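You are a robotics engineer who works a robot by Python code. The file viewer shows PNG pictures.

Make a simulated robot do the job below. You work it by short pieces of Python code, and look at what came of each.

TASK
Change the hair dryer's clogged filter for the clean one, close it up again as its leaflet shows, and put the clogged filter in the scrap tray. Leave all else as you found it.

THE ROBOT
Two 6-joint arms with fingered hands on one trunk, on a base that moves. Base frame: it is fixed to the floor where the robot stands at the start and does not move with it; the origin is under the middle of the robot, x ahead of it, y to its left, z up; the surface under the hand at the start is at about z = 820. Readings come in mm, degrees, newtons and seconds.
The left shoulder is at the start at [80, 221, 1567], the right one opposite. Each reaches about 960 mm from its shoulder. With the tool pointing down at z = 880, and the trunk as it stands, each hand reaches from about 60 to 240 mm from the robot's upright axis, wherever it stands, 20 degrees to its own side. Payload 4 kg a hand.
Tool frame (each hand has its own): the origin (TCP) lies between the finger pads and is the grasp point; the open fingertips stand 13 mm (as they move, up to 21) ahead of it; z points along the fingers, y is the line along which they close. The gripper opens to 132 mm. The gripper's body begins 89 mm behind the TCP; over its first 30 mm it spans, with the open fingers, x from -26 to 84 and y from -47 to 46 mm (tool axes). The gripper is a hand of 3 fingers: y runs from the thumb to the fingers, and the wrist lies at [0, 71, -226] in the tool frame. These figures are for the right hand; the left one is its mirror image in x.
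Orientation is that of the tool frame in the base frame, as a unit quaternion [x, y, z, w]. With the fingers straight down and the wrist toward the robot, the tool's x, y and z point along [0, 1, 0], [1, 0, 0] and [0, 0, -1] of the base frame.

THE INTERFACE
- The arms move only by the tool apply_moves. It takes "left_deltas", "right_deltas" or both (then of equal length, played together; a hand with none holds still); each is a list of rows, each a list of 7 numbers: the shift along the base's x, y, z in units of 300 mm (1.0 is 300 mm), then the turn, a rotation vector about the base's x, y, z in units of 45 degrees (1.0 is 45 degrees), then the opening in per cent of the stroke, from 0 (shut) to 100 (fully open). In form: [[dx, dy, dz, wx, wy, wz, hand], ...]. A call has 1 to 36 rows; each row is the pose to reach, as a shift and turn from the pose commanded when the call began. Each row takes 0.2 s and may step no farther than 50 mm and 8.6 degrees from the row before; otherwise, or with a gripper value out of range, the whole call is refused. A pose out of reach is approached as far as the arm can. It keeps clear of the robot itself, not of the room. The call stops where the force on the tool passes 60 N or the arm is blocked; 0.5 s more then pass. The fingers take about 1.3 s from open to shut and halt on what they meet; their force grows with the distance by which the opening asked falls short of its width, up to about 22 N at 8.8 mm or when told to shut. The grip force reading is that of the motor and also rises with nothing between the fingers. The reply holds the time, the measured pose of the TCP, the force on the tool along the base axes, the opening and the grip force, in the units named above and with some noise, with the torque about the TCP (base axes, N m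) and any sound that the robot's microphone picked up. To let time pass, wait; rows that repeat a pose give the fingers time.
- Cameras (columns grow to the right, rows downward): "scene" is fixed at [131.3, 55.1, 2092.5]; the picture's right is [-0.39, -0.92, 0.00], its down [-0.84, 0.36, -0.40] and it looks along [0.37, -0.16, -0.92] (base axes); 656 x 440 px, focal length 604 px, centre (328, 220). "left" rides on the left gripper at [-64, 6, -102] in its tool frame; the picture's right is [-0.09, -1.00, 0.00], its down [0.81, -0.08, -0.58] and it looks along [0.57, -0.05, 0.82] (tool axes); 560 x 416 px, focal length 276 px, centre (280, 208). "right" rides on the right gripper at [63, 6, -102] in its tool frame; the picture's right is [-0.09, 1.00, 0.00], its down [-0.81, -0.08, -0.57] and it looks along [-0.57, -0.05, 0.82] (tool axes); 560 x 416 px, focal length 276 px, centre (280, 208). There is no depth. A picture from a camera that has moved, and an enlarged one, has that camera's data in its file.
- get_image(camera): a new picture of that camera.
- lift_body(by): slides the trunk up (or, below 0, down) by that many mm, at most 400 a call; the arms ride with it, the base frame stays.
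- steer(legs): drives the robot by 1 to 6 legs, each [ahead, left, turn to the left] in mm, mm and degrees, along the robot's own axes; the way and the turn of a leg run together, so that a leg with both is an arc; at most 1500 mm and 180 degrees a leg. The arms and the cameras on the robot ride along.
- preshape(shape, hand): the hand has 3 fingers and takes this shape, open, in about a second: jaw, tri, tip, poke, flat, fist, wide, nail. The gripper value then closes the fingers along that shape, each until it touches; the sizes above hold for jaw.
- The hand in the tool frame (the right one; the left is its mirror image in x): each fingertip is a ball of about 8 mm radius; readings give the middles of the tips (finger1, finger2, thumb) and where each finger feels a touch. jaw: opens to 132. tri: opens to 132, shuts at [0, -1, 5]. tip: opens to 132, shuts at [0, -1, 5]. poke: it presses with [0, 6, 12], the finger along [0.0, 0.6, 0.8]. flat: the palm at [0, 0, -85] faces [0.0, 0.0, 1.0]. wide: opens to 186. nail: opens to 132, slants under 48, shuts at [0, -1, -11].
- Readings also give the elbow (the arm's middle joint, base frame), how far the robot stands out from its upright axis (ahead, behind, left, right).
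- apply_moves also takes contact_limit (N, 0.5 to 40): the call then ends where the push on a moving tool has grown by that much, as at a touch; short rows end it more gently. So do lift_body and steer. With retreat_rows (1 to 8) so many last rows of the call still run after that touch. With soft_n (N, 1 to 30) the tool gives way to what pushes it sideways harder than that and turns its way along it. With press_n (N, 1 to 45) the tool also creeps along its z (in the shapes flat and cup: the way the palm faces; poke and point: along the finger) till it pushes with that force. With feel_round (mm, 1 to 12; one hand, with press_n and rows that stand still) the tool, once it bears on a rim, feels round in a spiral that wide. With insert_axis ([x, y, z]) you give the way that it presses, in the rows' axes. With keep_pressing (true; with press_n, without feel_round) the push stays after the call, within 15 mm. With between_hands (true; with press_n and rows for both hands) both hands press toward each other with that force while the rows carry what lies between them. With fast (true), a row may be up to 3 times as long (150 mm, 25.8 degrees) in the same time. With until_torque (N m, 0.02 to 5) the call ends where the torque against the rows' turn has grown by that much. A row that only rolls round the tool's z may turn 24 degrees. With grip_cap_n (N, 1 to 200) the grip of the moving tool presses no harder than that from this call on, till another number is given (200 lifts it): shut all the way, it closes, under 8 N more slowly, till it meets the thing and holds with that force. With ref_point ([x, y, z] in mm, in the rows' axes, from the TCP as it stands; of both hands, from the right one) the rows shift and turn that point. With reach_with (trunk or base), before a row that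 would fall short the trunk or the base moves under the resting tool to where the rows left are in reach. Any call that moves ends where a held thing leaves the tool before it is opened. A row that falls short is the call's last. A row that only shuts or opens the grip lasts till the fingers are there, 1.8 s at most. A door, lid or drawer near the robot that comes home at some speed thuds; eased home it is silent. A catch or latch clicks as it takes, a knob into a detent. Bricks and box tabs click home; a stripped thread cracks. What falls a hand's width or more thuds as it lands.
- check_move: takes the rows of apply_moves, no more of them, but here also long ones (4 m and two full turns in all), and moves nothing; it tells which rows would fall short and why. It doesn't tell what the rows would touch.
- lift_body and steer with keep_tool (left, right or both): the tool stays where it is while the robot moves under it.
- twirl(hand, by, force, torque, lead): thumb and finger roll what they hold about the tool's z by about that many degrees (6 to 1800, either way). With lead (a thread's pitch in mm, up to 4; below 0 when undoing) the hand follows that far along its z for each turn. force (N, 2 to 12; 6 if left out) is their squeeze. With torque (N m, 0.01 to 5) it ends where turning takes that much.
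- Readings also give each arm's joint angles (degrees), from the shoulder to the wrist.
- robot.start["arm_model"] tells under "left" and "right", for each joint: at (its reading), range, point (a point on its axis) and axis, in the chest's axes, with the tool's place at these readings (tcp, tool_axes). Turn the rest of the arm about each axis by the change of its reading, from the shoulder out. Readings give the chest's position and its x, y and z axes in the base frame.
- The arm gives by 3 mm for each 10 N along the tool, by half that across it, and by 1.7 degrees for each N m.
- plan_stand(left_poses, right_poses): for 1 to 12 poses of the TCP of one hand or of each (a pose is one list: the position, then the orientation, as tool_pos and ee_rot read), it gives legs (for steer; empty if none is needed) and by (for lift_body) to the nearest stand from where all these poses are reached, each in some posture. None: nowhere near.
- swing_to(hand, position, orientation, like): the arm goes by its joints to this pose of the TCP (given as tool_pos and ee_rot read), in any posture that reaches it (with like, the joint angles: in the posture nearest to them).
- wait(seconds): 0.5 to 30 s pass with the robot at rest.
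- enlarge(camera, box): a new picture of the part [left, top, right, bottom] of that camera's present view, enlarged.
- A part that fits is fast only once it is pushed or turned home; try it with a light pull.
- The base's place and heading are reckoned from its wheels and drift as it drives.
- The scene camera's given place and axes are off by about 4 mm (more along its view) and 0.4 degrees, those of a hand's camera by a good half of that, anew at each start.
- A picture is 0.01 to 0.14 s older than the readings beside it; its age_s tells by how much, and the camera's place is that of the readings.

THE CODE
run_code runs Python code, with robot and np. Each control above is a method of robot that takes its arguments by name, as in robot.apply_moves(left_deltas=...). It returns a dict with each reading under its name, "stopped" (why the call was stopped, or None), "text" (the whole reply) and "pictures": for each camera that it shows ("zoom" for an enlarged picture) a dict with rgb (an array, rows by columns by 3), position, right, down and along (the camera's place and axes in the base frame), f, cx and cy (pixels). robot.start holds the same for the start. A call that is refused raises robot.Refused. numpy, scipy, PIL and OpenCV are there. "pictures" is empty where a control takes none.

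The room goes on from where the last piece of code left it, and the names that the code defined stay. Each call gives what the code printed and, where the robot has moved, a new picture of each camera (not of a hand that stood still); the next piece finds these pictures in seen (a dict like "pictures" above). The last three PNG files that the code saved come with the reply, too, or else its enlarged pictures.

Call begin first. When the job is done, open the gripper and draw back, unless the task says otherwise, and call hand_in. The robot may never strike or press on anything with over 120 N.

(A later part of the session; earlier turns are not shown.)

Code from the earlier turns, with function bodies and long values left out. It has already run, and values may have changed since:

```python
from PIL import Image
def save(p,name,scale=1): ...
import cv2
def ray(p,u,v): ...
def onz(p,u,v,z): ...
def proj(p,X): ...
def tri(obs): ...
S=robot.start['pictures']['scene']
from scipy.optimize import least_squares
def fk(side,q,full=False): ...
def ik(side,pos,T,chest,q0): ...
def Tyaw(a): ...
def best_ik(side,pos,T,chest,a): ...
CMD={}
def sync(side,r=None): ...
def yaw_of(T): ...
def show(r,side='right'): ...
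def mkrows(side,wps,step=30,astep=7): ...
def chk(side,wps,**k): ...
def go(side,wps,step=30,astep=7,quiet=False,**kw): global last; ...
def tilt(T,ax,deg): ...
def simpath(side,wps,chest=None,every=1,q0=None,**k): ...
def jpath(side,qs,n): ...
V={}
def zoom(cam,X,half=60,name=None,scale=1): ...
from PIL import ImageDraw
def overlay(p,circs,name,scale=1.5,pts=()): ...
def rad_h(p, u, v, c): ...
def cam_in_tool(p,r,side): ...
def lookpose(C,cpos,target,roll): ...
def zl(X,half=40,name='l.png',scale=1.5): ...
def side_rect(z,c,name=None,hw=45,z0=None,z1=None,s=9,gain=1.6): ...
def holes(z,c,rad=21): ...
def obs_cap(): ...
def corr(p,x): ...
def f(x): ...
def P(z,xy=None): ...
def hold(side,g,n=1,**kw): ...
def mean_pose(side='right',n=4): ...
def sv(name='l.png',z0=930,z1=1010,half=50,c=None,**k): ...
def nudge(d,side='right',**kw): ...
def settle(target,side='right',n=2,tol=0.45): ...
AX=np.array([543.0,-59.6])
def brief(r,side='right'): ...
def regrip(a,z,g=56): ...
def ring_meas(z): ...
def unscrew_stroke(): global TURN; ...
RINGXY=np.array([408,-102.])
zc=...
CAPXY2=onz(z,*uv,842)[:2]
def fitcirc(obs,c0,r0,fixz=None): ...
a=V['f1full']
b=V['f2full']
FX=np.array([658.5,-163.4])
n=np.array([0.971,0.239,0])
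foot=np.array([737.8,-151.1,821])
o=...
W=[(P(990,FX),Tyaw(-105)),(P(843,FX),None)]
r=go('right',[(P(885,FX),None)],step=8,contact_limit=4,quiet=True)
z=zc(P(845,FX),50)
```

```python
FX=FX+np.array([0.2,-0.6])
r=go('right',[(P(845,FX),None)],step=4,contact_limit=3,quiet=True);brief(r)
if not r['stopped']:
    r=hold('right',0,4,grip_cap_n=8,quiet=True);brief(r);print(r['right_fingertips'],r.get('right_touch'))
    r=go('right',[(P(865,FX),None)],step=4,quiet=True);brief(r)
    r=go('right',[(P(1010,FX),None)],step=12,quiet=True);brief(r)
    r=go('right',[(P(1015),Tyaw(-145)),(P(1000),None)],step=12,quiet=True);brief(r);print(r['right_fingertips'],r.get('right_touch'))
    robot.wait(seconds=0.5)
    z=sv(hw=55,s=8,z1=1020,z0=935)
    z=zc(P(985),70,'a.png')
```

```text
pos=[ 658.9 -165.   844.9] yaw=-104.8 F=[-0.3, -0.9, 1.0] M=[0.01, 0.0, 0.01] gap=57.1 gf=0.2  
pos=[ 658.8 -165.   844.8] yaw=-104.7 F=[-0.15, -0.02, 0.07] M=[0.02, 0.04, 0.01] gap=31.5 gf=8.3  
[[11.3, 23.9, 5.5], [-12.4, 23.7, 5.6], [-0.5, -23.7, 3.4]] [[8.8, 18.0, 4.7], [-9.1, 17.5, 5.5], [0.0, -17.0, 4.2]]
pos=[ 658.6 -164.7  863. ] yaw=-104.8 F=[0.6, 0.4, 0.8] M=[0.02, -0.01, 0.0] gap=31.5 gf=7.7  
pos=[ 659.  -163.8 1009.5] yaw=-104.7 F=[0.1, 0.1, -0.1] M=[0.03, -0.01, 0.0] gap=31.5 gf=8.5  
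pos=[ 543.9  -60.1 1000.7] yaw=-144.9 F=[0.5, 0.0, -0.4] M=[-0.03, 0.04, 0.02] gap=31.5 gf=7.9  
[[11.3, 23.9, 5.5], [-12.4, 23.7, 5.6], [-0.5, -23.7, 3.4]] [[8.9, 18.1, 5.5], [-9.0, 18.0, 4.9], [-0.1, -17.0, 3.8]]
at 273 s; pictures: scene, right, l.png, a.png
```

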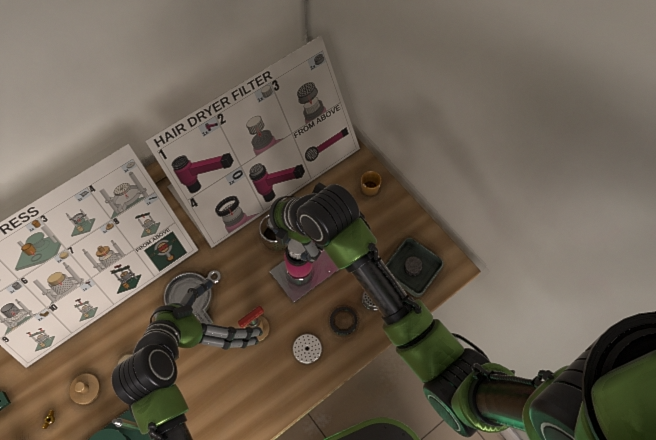

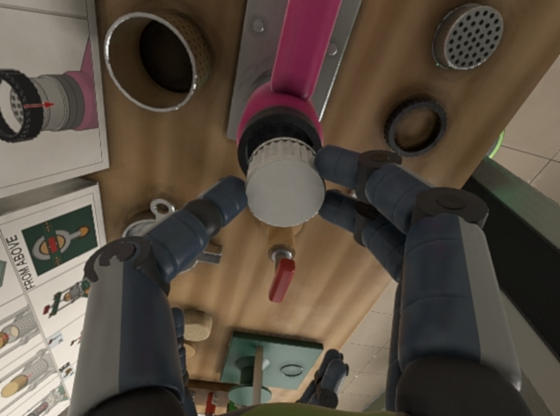

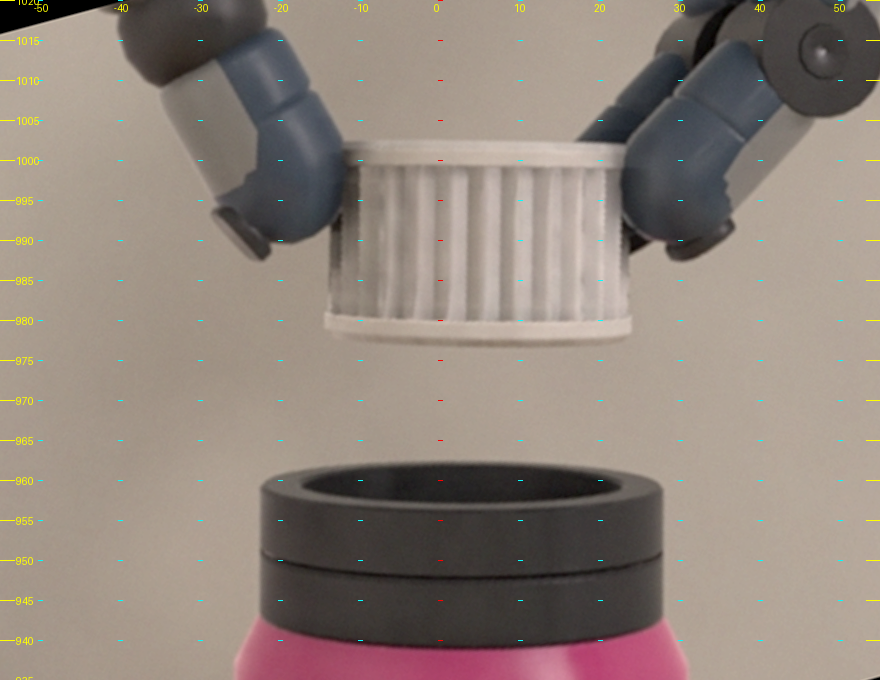

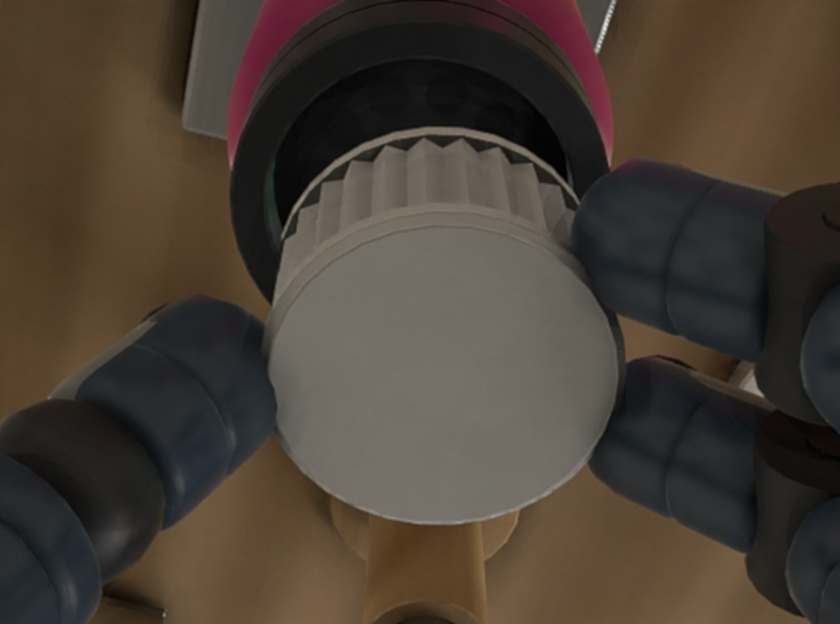

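```python
TG=np.array([545.0,-59.2])
r=go('right',[(P(985.5,TG),None)],step=2,contact_limit=3,quiet=True);brief(r)
p,r=mean_pose(n=2);print(p)
z=sv(hw=45,s=10,z1=1000,z0=935)
z=zc(P(965),50); V['ins']=z
overlay(z,[(P(958.6),25.1),(P(958.6),20),(P(p[2]-21.3,p[:2]),19.1),(P(p[2]+0.3,p[:2]),17.8)],'a.png');
```

```text
pos=[544.3 -58.2 985.6] yaw=-144.9 F=[0.0, 0.2, 0.4] M=[-0.03, 0.0, -0.01] gap=31.5 gf=8.2  
[544.2 -58.2 985.4]
at 276 s; pictures: scene, right, l.png, a.png
```

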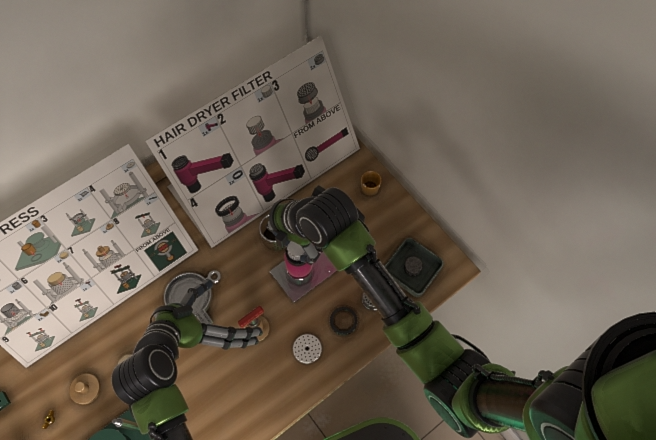

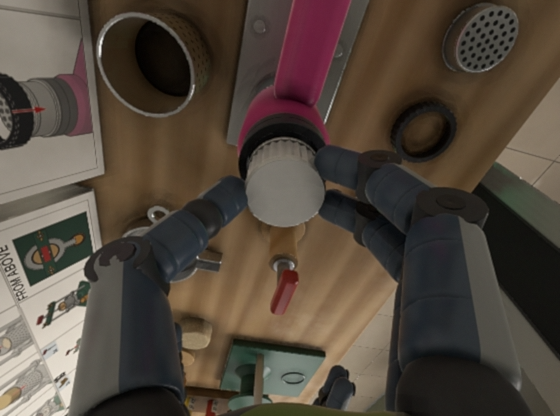

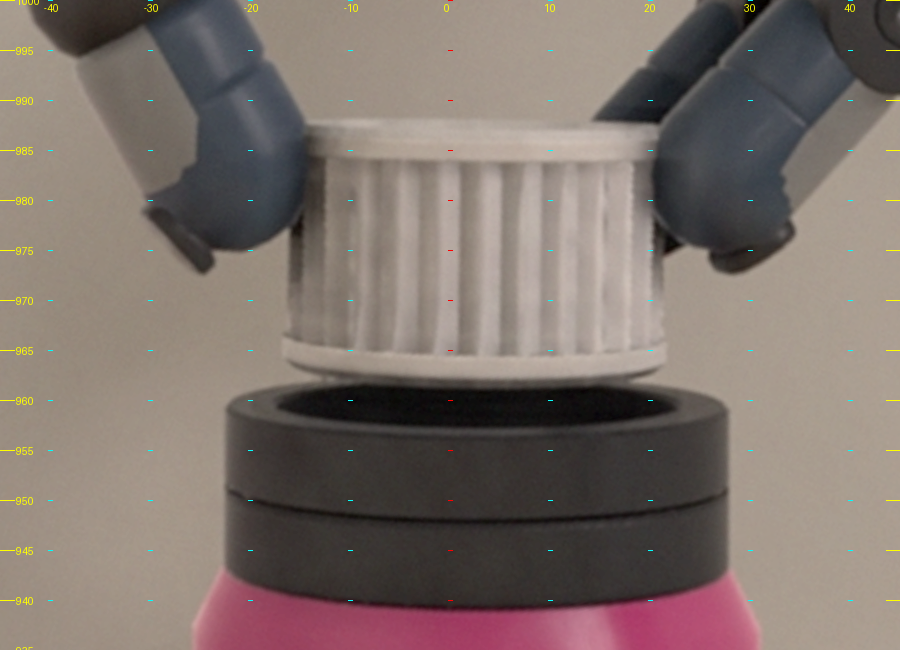

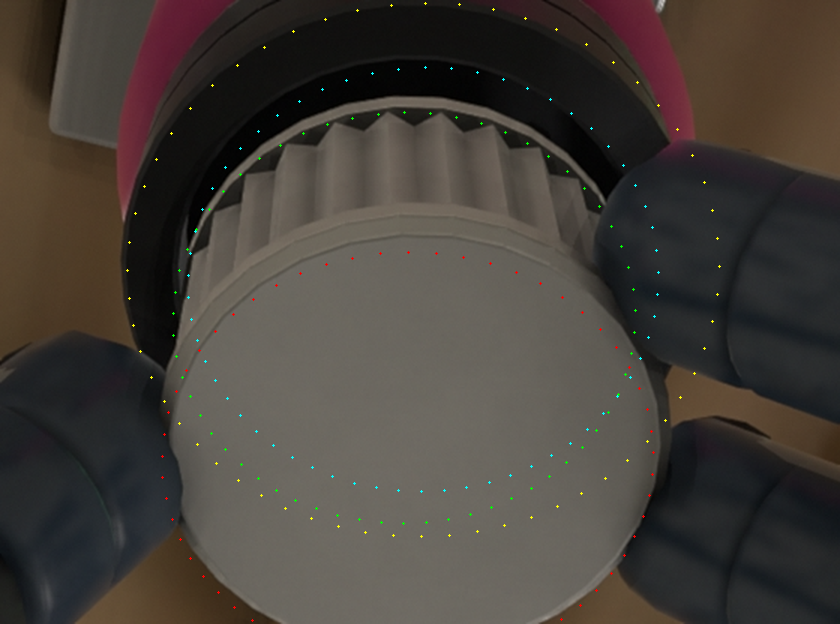

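```python
TG=np.array([544.5,-59.4])
r=go('right',[(P(970,TG),None)],step=0.5,contact_limit=3,quiet=True);brief(r)
r=robot.wait(seconds=0.5);brief(r)
z=sv(hw=45,s=10,z1=1000,z0=935)
```

```text
pos=[543.4 -59.5 974.6] yaw=-144.9 F=[0.1, 1.0, 0.9] M=[-0.02, 0.01, 0.01] gap=31.9 gf=7.9 stopped in row 29 (right hand): the force on the tool changed by as much as was asked; the 
pos=[543.9 -59.4 974.5] yaw=-144.9 F=[-0.36, -0.13, 0.76] M=[-0.04, 0.03, 0.01] gap=31.9 gf=8.1
at 283 s; pictures: scene, right, l.png
```

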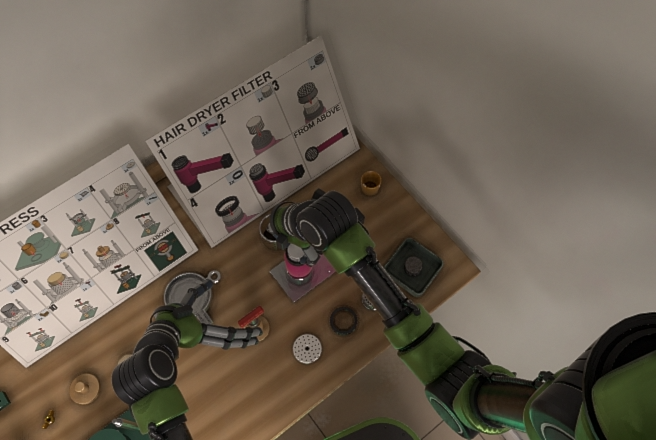

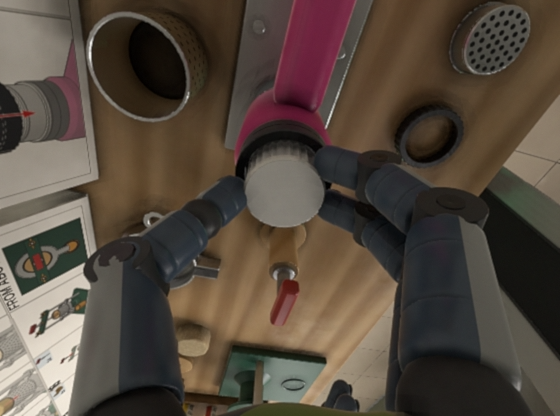

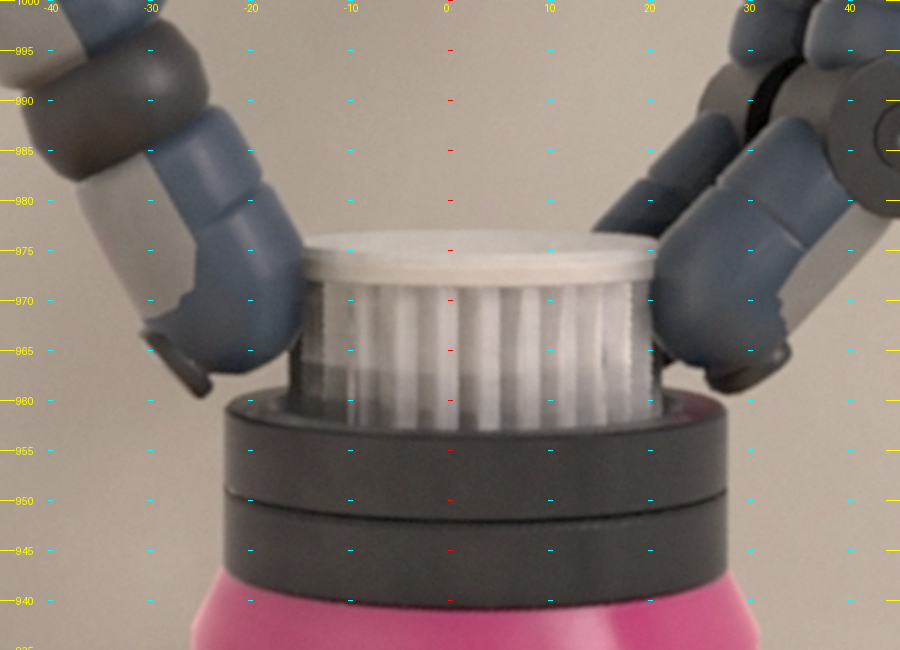

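```python
r=go('right',[(None,None,26),(None,None,29),(None,None,35),(None,None,48)],quiet=True);brief(r)
r=go('right',[(P(1015),None)],step=8,quiet=True); robot.wait(seconds=0.5)
z=sv(hw=55,s=8,z1=1020,z0=935)
CG=CAPXY2-0.3*np.array([0,0])
r=go('right',[(P(1015,(450,-150)),Tyaw(-140)),(P(960,CG),None),(P(875,CG),None)],step=20,quiet=True);brief(r); robot.wait(seconds=0.5)
z=zc(P(842,CG),55); uv,n,mu=holes(z,P(842,CG)); print(n,onz(z,*uv,842),CG); overlay(z,[(P(842,CG),21.5),(P(823,CG),25)],'a.png');
```

```text
pos=[543.3 -58.9 973.1] yaw=-144.9 F=[-0.21, -0.07, 0.41] M=[0.02, 0.0, -0.04] gap=62.9 gf=0.1  
pos=[ 431.3 -184.1  873.3] yaw=-140.2 F=[0.3, 0.9, -1.7] M=[0.01, -0.02, 0.01] gap=62.7 gf=0.0  
37 [ 429.5 -184.8  842. ] [ 429.4 -183.2]
at 292 s; pictures: scene, right, l.png, a.png
```

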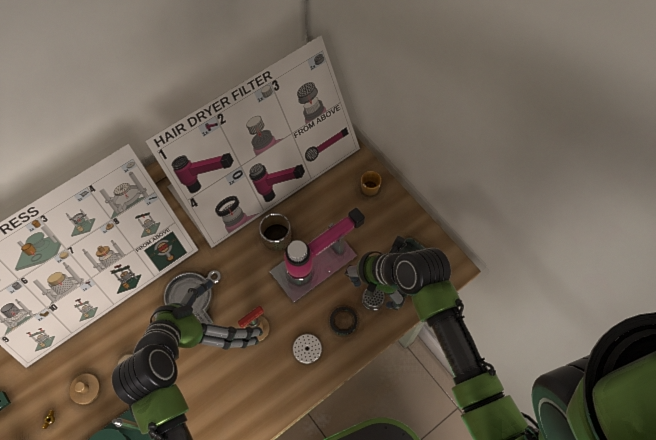

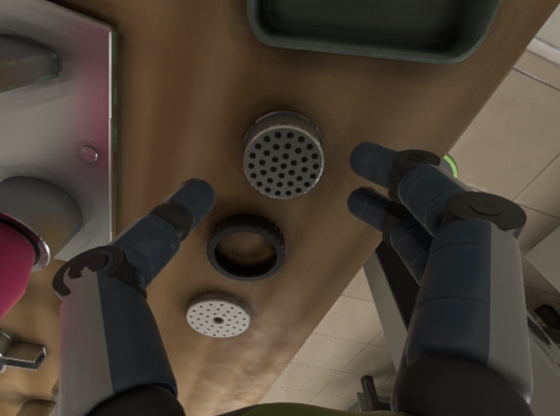

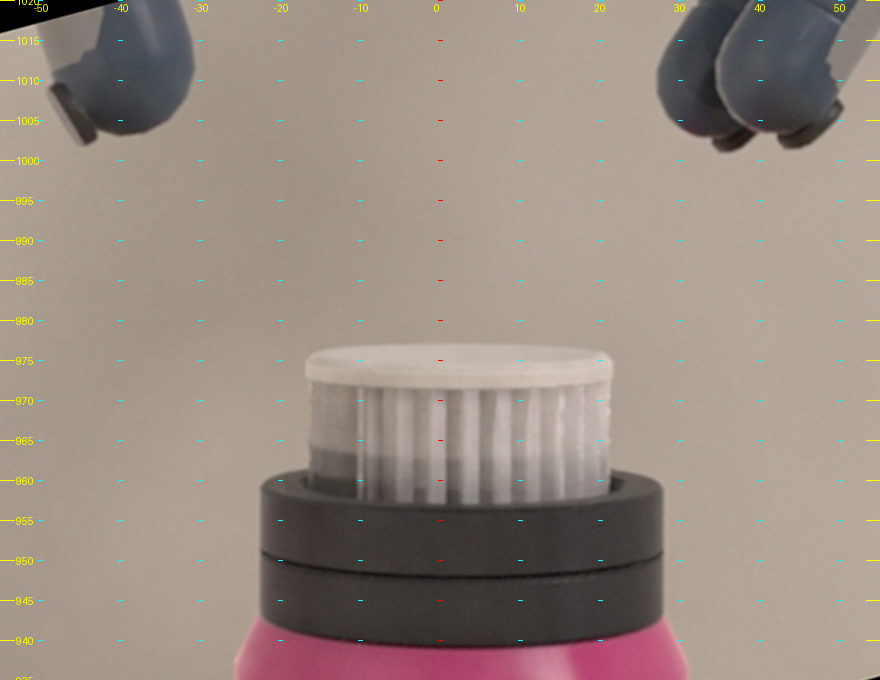

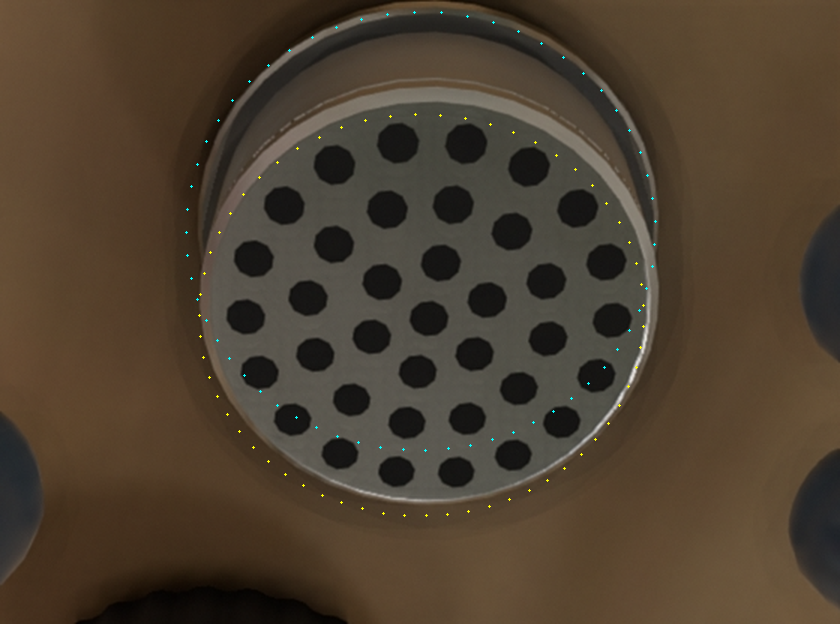

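```python
CG=np.array([428.6,-183.6])
r=go('right',[(P(839,CG),None)],step=4,contact_limit=3,quiet=True);brief(r)
if not r['stopped']:
    r=hold('right',0,4,grip_cap_n=12,quiet=True);brief(r);print(r['right_fingertips'],r.get('right_touch'))
    r=go('right',[(P(860,CG),None)],step=4,quiet=True);brief(r)
    r=go('right',[(P(1020,CG),None)],step=15,quiet=True)
    r=go('right',[(P(1020,(544,-59.4)),Tyaw(-145)),(P(999,(544,-59.4)),None)],step=10,quiet=True);brief(r);print(r['right_fingertips'],r.get('right_touch'))
    p,r=mean_pose(n=2);print(p)
    z=sv(hw=45,s=10,z1=1010,z0=945)
    z=zc(P(985),60); 
    uv,n,mu=holes(z,P(p[2]+3,p[:2])); print(n,onz(z,*uv,p[2]+3))
    overlay(z,[(P(958.6),25.1),(P(974.6),19),(P(p[2]-15.5,p[:2]),25),(P(p[2]+3,p[:2]),21.5)],'a.png');
```

```text
pos=[ 431.  -184.6  838.1] yaw=-140.2 F=[-0.1, 0.4, 0.0] M=[0.0, -0.02, -0.02] gap=62.7 gf=0.1  
pos=[ 430.9 -184.5  838. ] yaw=-140.2 F=[0.14, 0.16, 0.15] M=[-0.01, 0.0, 0.02] gap=38.9 gf=12.0  
[[12.1, 26.9, 4.8], [-12.2, 27.7, 3.9], [0.0, -27.8, 2.5]] [[8.2, 21.9, 4.8], [-9.9, 22.4, 4.4], [0.9, -20.3, 3.6]]
pos=[ 430.9 -184.4  857.8] yaw=-140.2 F=[0.3, -0.1, -0.7] M=[-0.01, -0.01, 0.0] gap=38.9 gf=11.5  
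pos=[545.2 -58.9 998.2] yaw=-144.5 F=[0.3, -0.5, -0.5] M=[0.0, 0.0, -0.03] gap=38.9 gf=11.6  
[[12.1, 26.9, 4.8], [-11.9, 26.9, 4.4], [0.0, -27.8, 2.5]] [[8.0, 22.2, 5.2], [-10.1, 22.4, 5.5], [1.4, -21.2, 4.2]]
[544.8 -60.1 998.2]
37 [ 546.8  -61.4 1001.2]
at 307 s; pictures: scene, right, l.png, a.png
```

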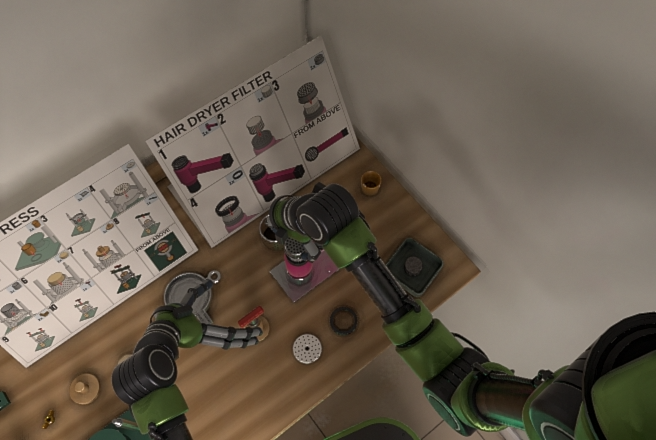

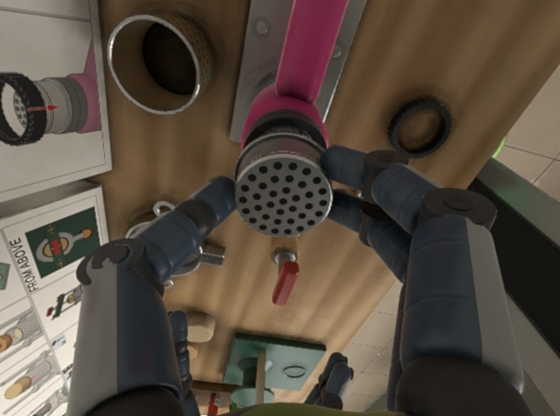

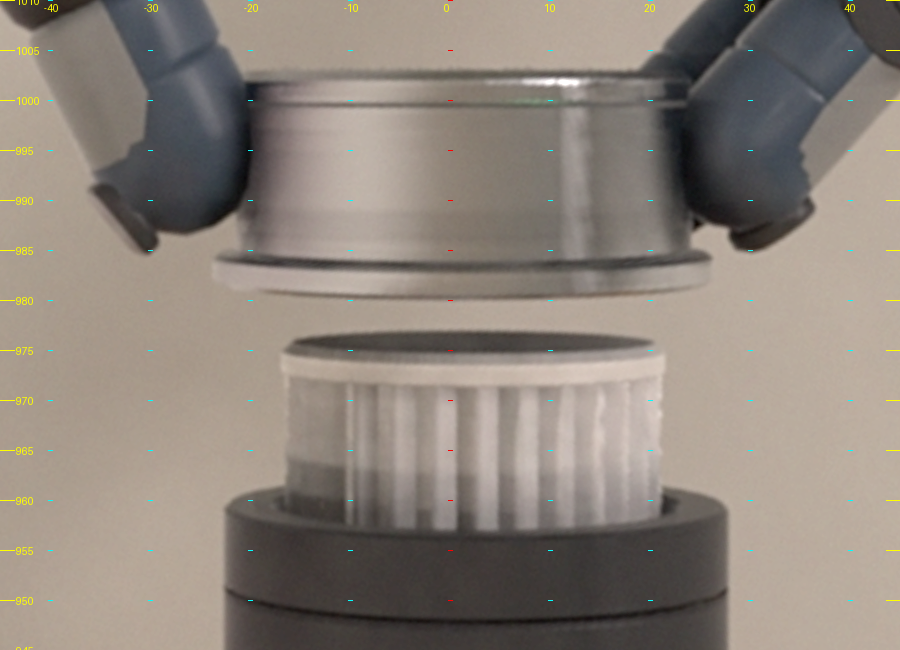

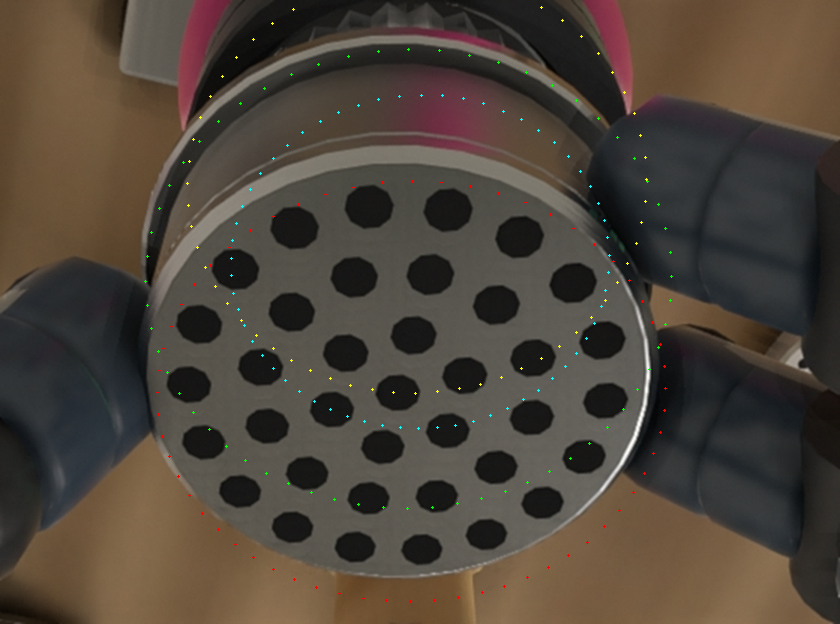

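```python
TG=np.array([542.3,-58.8])
r=go('right',[(P(995,TG),None)],step=1,contact_limit=3,quiet=True);brief(r)
p,r=mean_pose(n=2);print(p)
z=sv(hw=45,s=10,z1=1010,z0=945)
def top_rect(z,c,zz,name=None,hw=34,s=12,yaw=None,circ=(),gain=2.0):
    # view of the plane z=zz, with the camera's side at the top
    ex=np.array(z['position'])[:2]-np.array(c[:2]); ex/=np.linalg.norm(ex); ey=np.array([ex[1],-ex[0]])
    us=np.arange(-hw,hw,1/s)
    XY=np.array(c[:2])+us[None,:,None]*ey-us[:,None,None]*ex
    D=np.concatenate([XY,np.full(XY.shape[:2]+(1,),zz)],2)-np.array(z['position']); dz=D@z['along']
    mx=(z['cx']+z['f']*(D@z['right'])/dz-0.5).astype(np.float32); my=(z['cy']+z['f']*(D@z['down'])/dz-0.5).astype(np.float32)
    img=cv2.remap(np.asarray(z['rgb']).astype(np.uint8),mx,my,cv2.INTER_CUBIC); img=(255*np.clip(img/255*gain,0,1)**0.7).astype(np.uint8)
    im=Image.fromarray(img); d=ImageDraw.Draw(im)
    for rad in circ:
        for a in np.radians(np.arange(0,360,5)):
            u,v=(hw+rad*np.cos(a))*s,(hw+rad*np.sin(a))*s; d.ellipse([u-1,v-1,u+1,v+1],fill='yellow')
    if name: im.save(name)
    return im,ex,ey
z=zc(P(975),80); V['c1']=z
a1,ex,ey=top_rect(z,AX,958.6,circ=(25.1,20)); a2,_,_=top_rect(z,AX,p[2]-14.6,circ=(25,)); print(ex,ey)
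im=Image.new('RGB',(a1.width,800)); im.paste(a1.crop((0,0,a1.width,400)),(0,0)); im.paste(a2.crop((0,0,a1.width,400)),(0,400)); im.save('a.png')
```

```text
pos=[543.3 -58.7 994.4] yaw=-145.2 F=[0.3, -0.5, -0.7] M=[-0.02, -0.03, -0.01] gap=38.2 gf=12.0  
[543.2 -58.7 994.4]
[ 0.5 -0.8] [-0.8 -0.5]
at 309 s; pictures: scene, right, l.png, a.png
```

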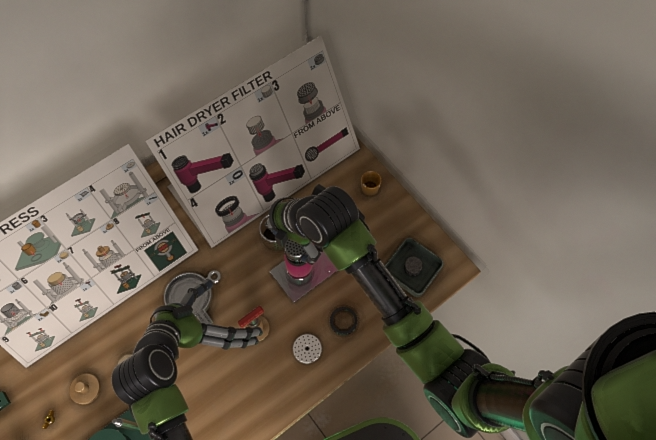

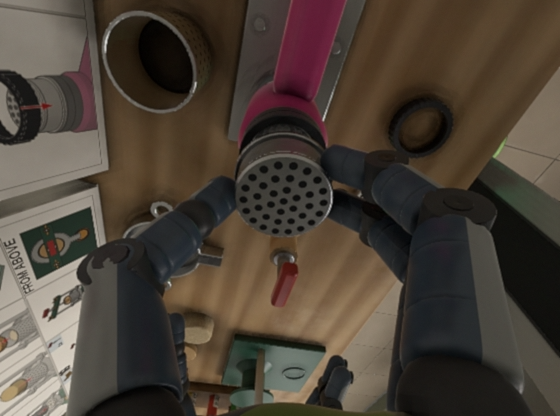

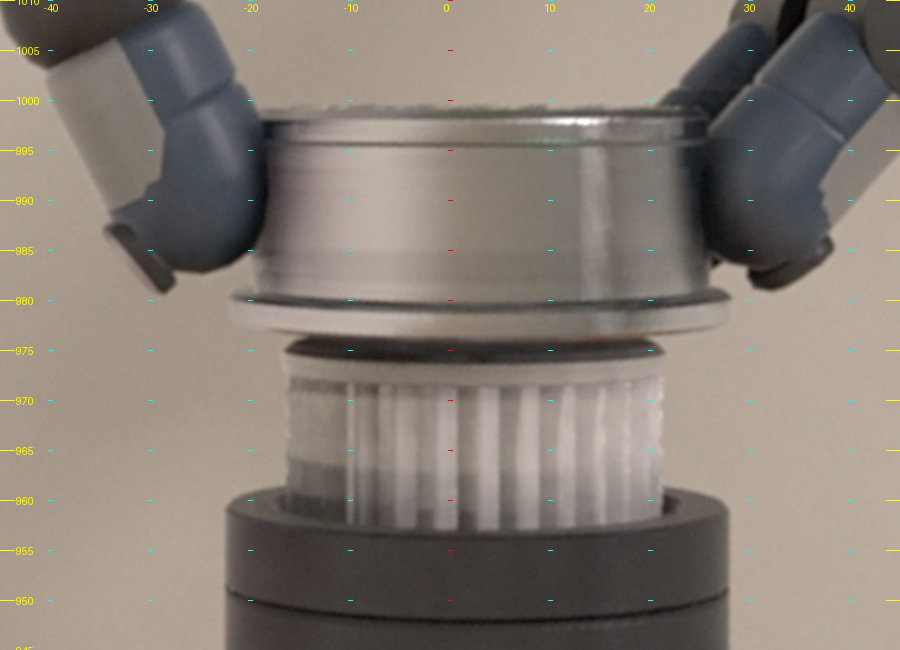

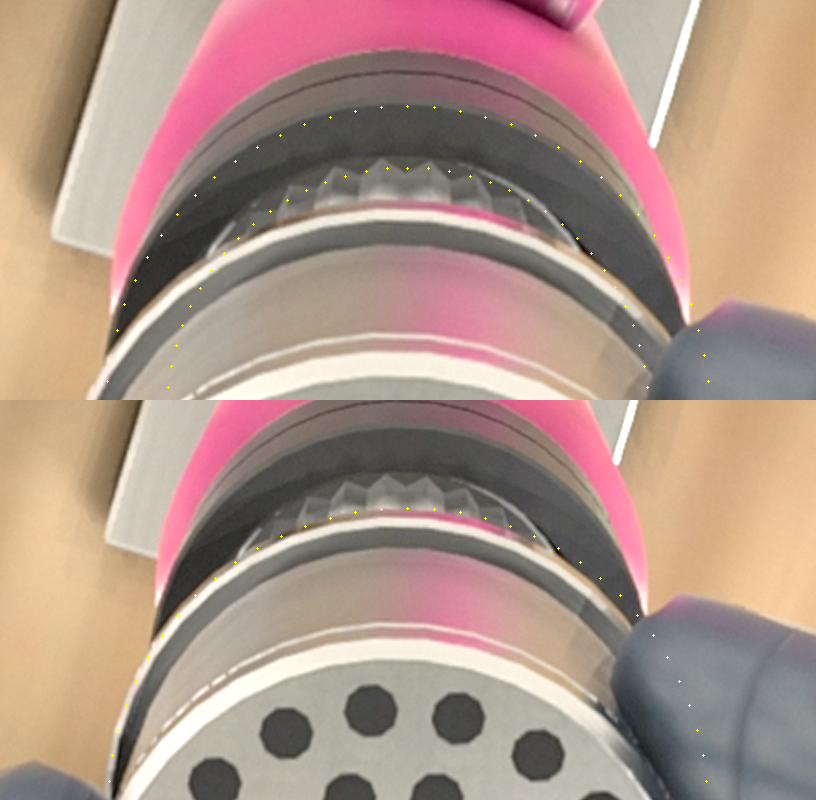

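```python
TG=TG+np.array([0.6,-0.3])
r=go('right',[(P(981,TG),None)],step=0.7,contact_limit=2.5,quiet=True);brief(r)
if not r['stopped']:
    z=sv(hw=45,s=10,z1=1000,z0=935,name='b.png')
    r=go('right',[(P(972,TG),None)],step=0.5,contact_limit=3,quiet=True);brief(r)
r=robot.wait(seconds=0.5);brief(r)
z=sv(hw=45,s=10,z1=1000,z0=935)
z=zc(P(965),80); top_rect(z,AX,958.6,'a.png',circ=(25.1,));
```

```text
pos=[544.5 -59.5 980.9] yaw=-145.2 F=[0.4, -0.6, -0.6] M=[-0.01, -0.01, -0.01] gap=37.7 gf=12.2  
pos=[546.2 -58.6 976. ] yaw=-145.2 F=[0.0, 1.0, -0.2] M=[0.04, 0.0, 0.0] gap=37.6 gf=11.8 stopped in row 14 (right hand): the force on the tool changed by as much as was asked; the 
pos=[546.  -58.7 976.1] yaw=-145.2 F=[0.31, 0.34, 0.46] M=[0.04, 0.0, 0.03] gap=37.6 gf=11.8
at 318 s; pictures: scene, right, b.png, l.png, a.png
```

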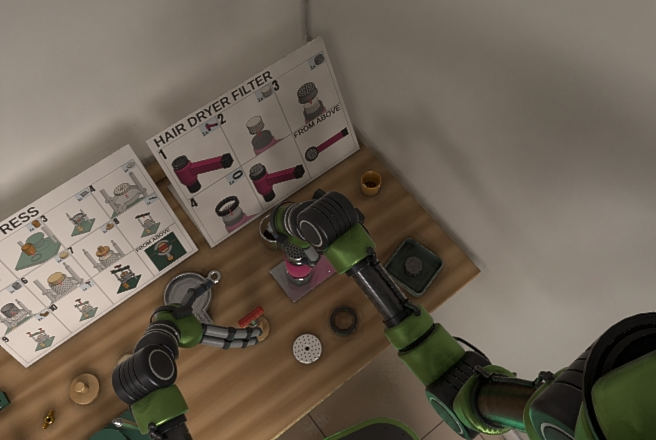

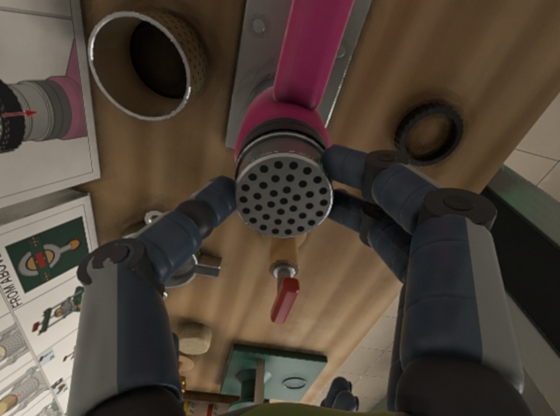

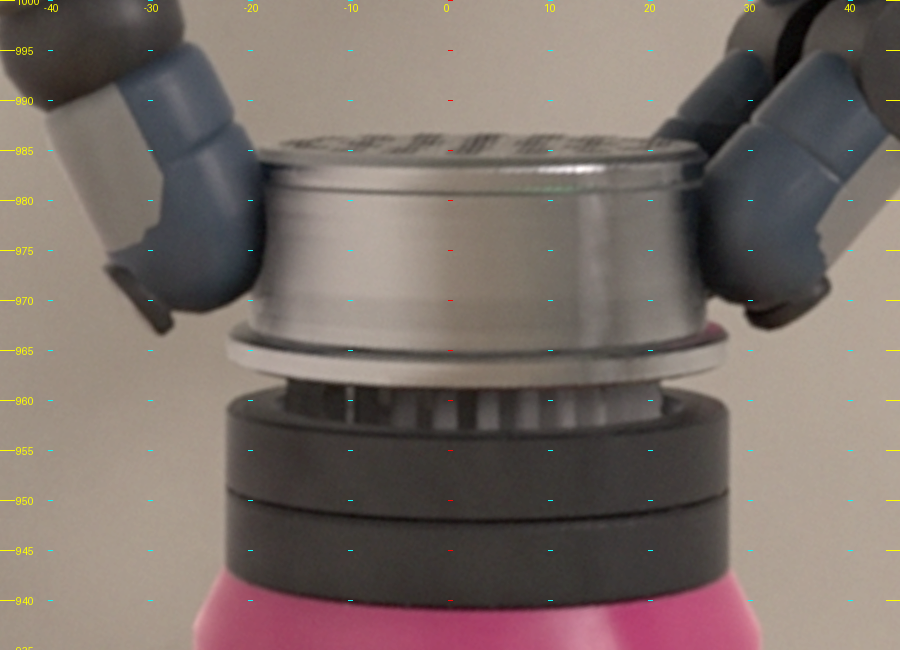

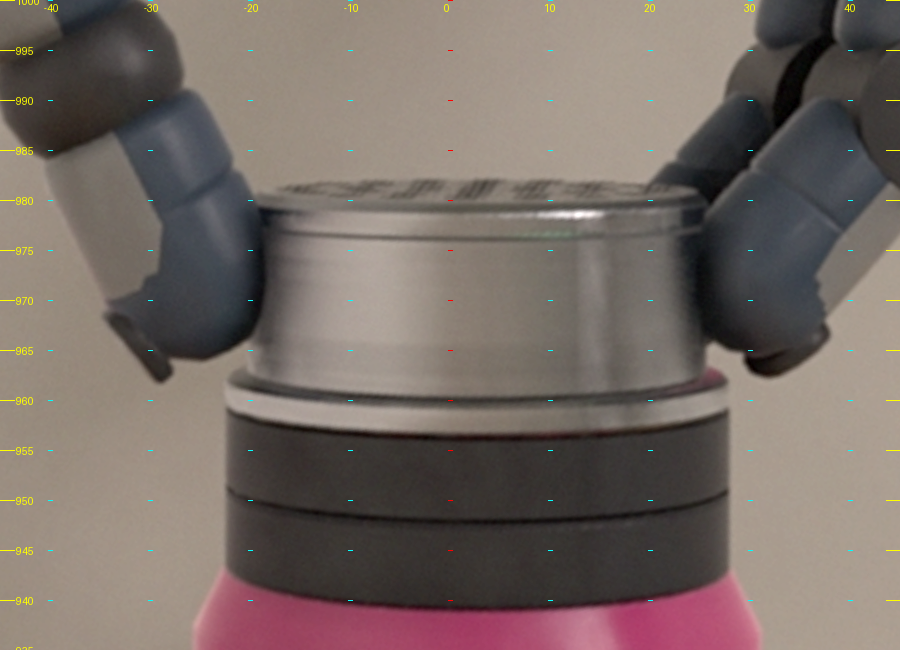

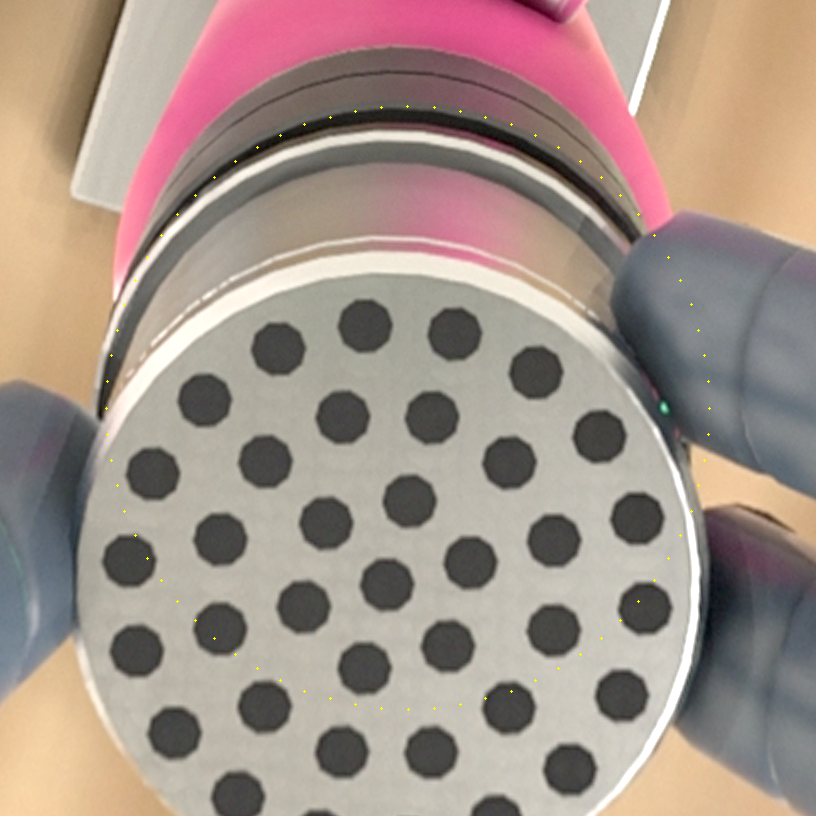

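```python
print(CMD['right'][0])
c0=CMD['right'][0].copy()
r=go('right',[(c0+[0,0,0.6],None),(c0+[0.45,-0.95,0.6],None),(c0+[0.45,-0.95,0],None),(None,None),(None,None)],quiet=True);brief(r)
z=sv(hw=45,s=10,z1=1000,z0=935)
z=zc(P(965),80); top_rect(z,AX,958.6,'a.png',circ=(25.1,));
```

```text
[546.2 -58.6 976. ]
pos=[544.5 -59.3 974.8] yaw=-145.2 F=[-0.04, 0.31, 0.61] M=[0.03, -0.01, 0.04] gap=37.6 gf=12.6
at 319 s; pictures: scene, l.png, a.png
```

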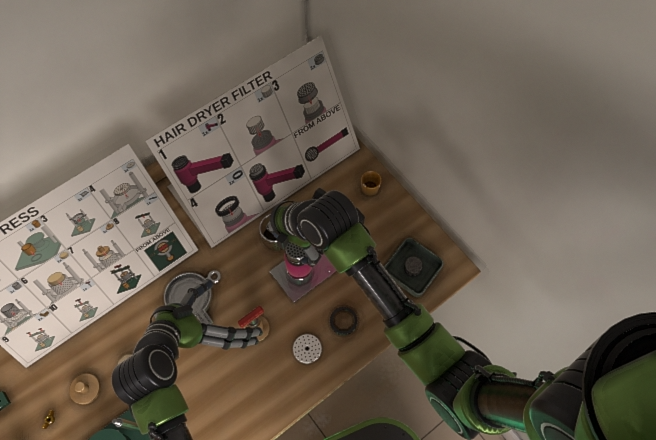

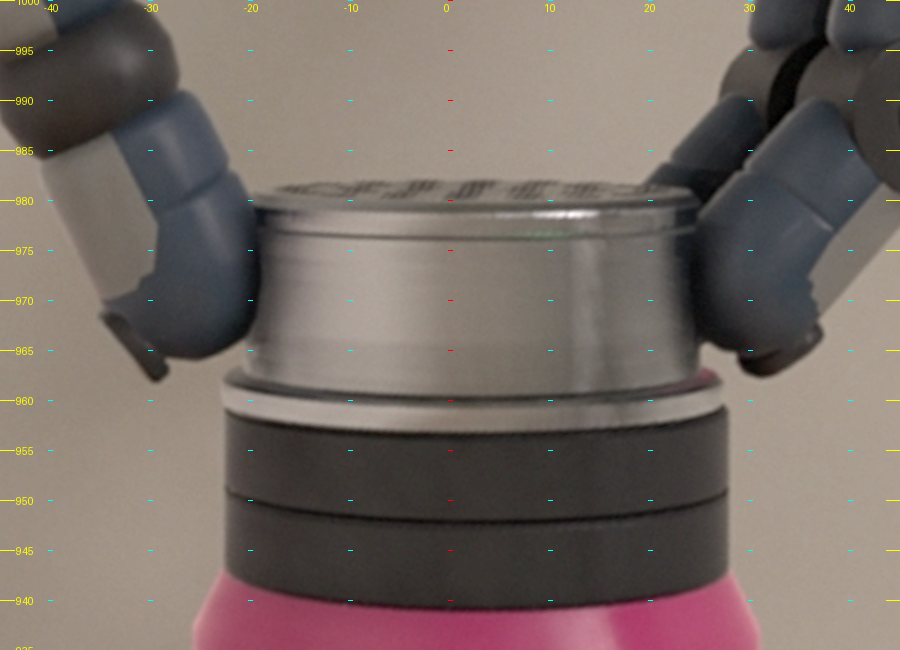

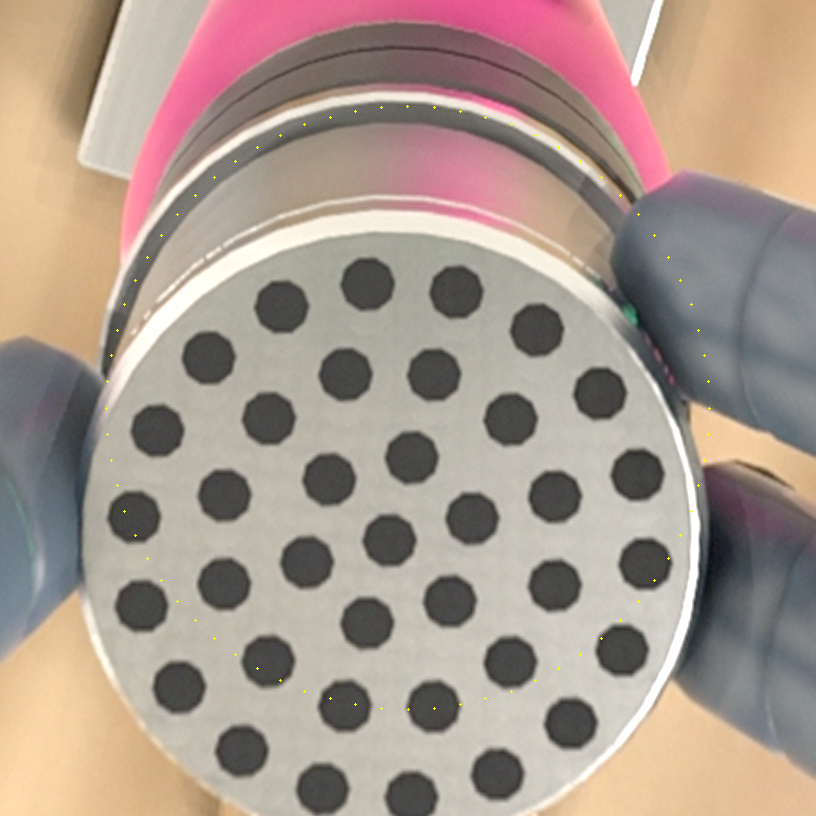

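```python
r=nudge([-0.35,-0.1,0],quiet=True)
r=go('right',[(None,None,30),(None,None,33),(None,None,38),(None,None,56)],quiet=True);brief(r)
errs=[]
r=go('right',[(CMD['right'][0]+[0,0,40],None)],step=8,quiet=True)
def resync(n=8,side='right'):
    ps=[robot.wait(seconds=1.0)[side+'_tool_pos'] for i in range(n)]
    ps=np.array(ps); print('resync',CMD[side][0],'->',ps.mean(0),'sd',ps.std(0)); CMD[side][0]=ps.mean(0)
resync()
z=sv(hw=45,s=10,z1=1000,z0=935)
z=zc(P(965),60); top_rect(z,AX,958.6,'b.png',circ=(25.1,));
RG=RINGXY+np.array([0,-1.0])
r=go('right',[(P(1015,(440,-100)),Tyaw(-120)),(P(960,RG),None),(P(870,RG),None)],step=20,quiet=True);brief(r)
resync(5)
z=zc(P(832,RG),60); top_rect(z,RG,835,'a.png',hw=40,s=10,circ=(23.2,28.5));
```

```text
pos=[544.6 -59.4 974.5] yaw=-145.2 F=[0.07, 0.23, 0.3] M=[-0.01, -0.03, 0.0] gap=73.1 gf=0.1  
resync [ 546.3  -59.7 1016. ] -> [ 544.2  -59.8 1014.9] sd [0. 0. 0.]
pos=[ 408.9 -102.9  870.4] yaw=-119.8 F=[-0.7, -1.0, 0.5] M=[0.02, -0.02, 0.01] gap=72.7 gf=0.1  
resync [ 408. -103.  870.] -> [ 408.7 -102.9  870.2] sd [0. 0. 0.]
at 339 s; pictures: scene, right, l.png, b.png, a.png
```

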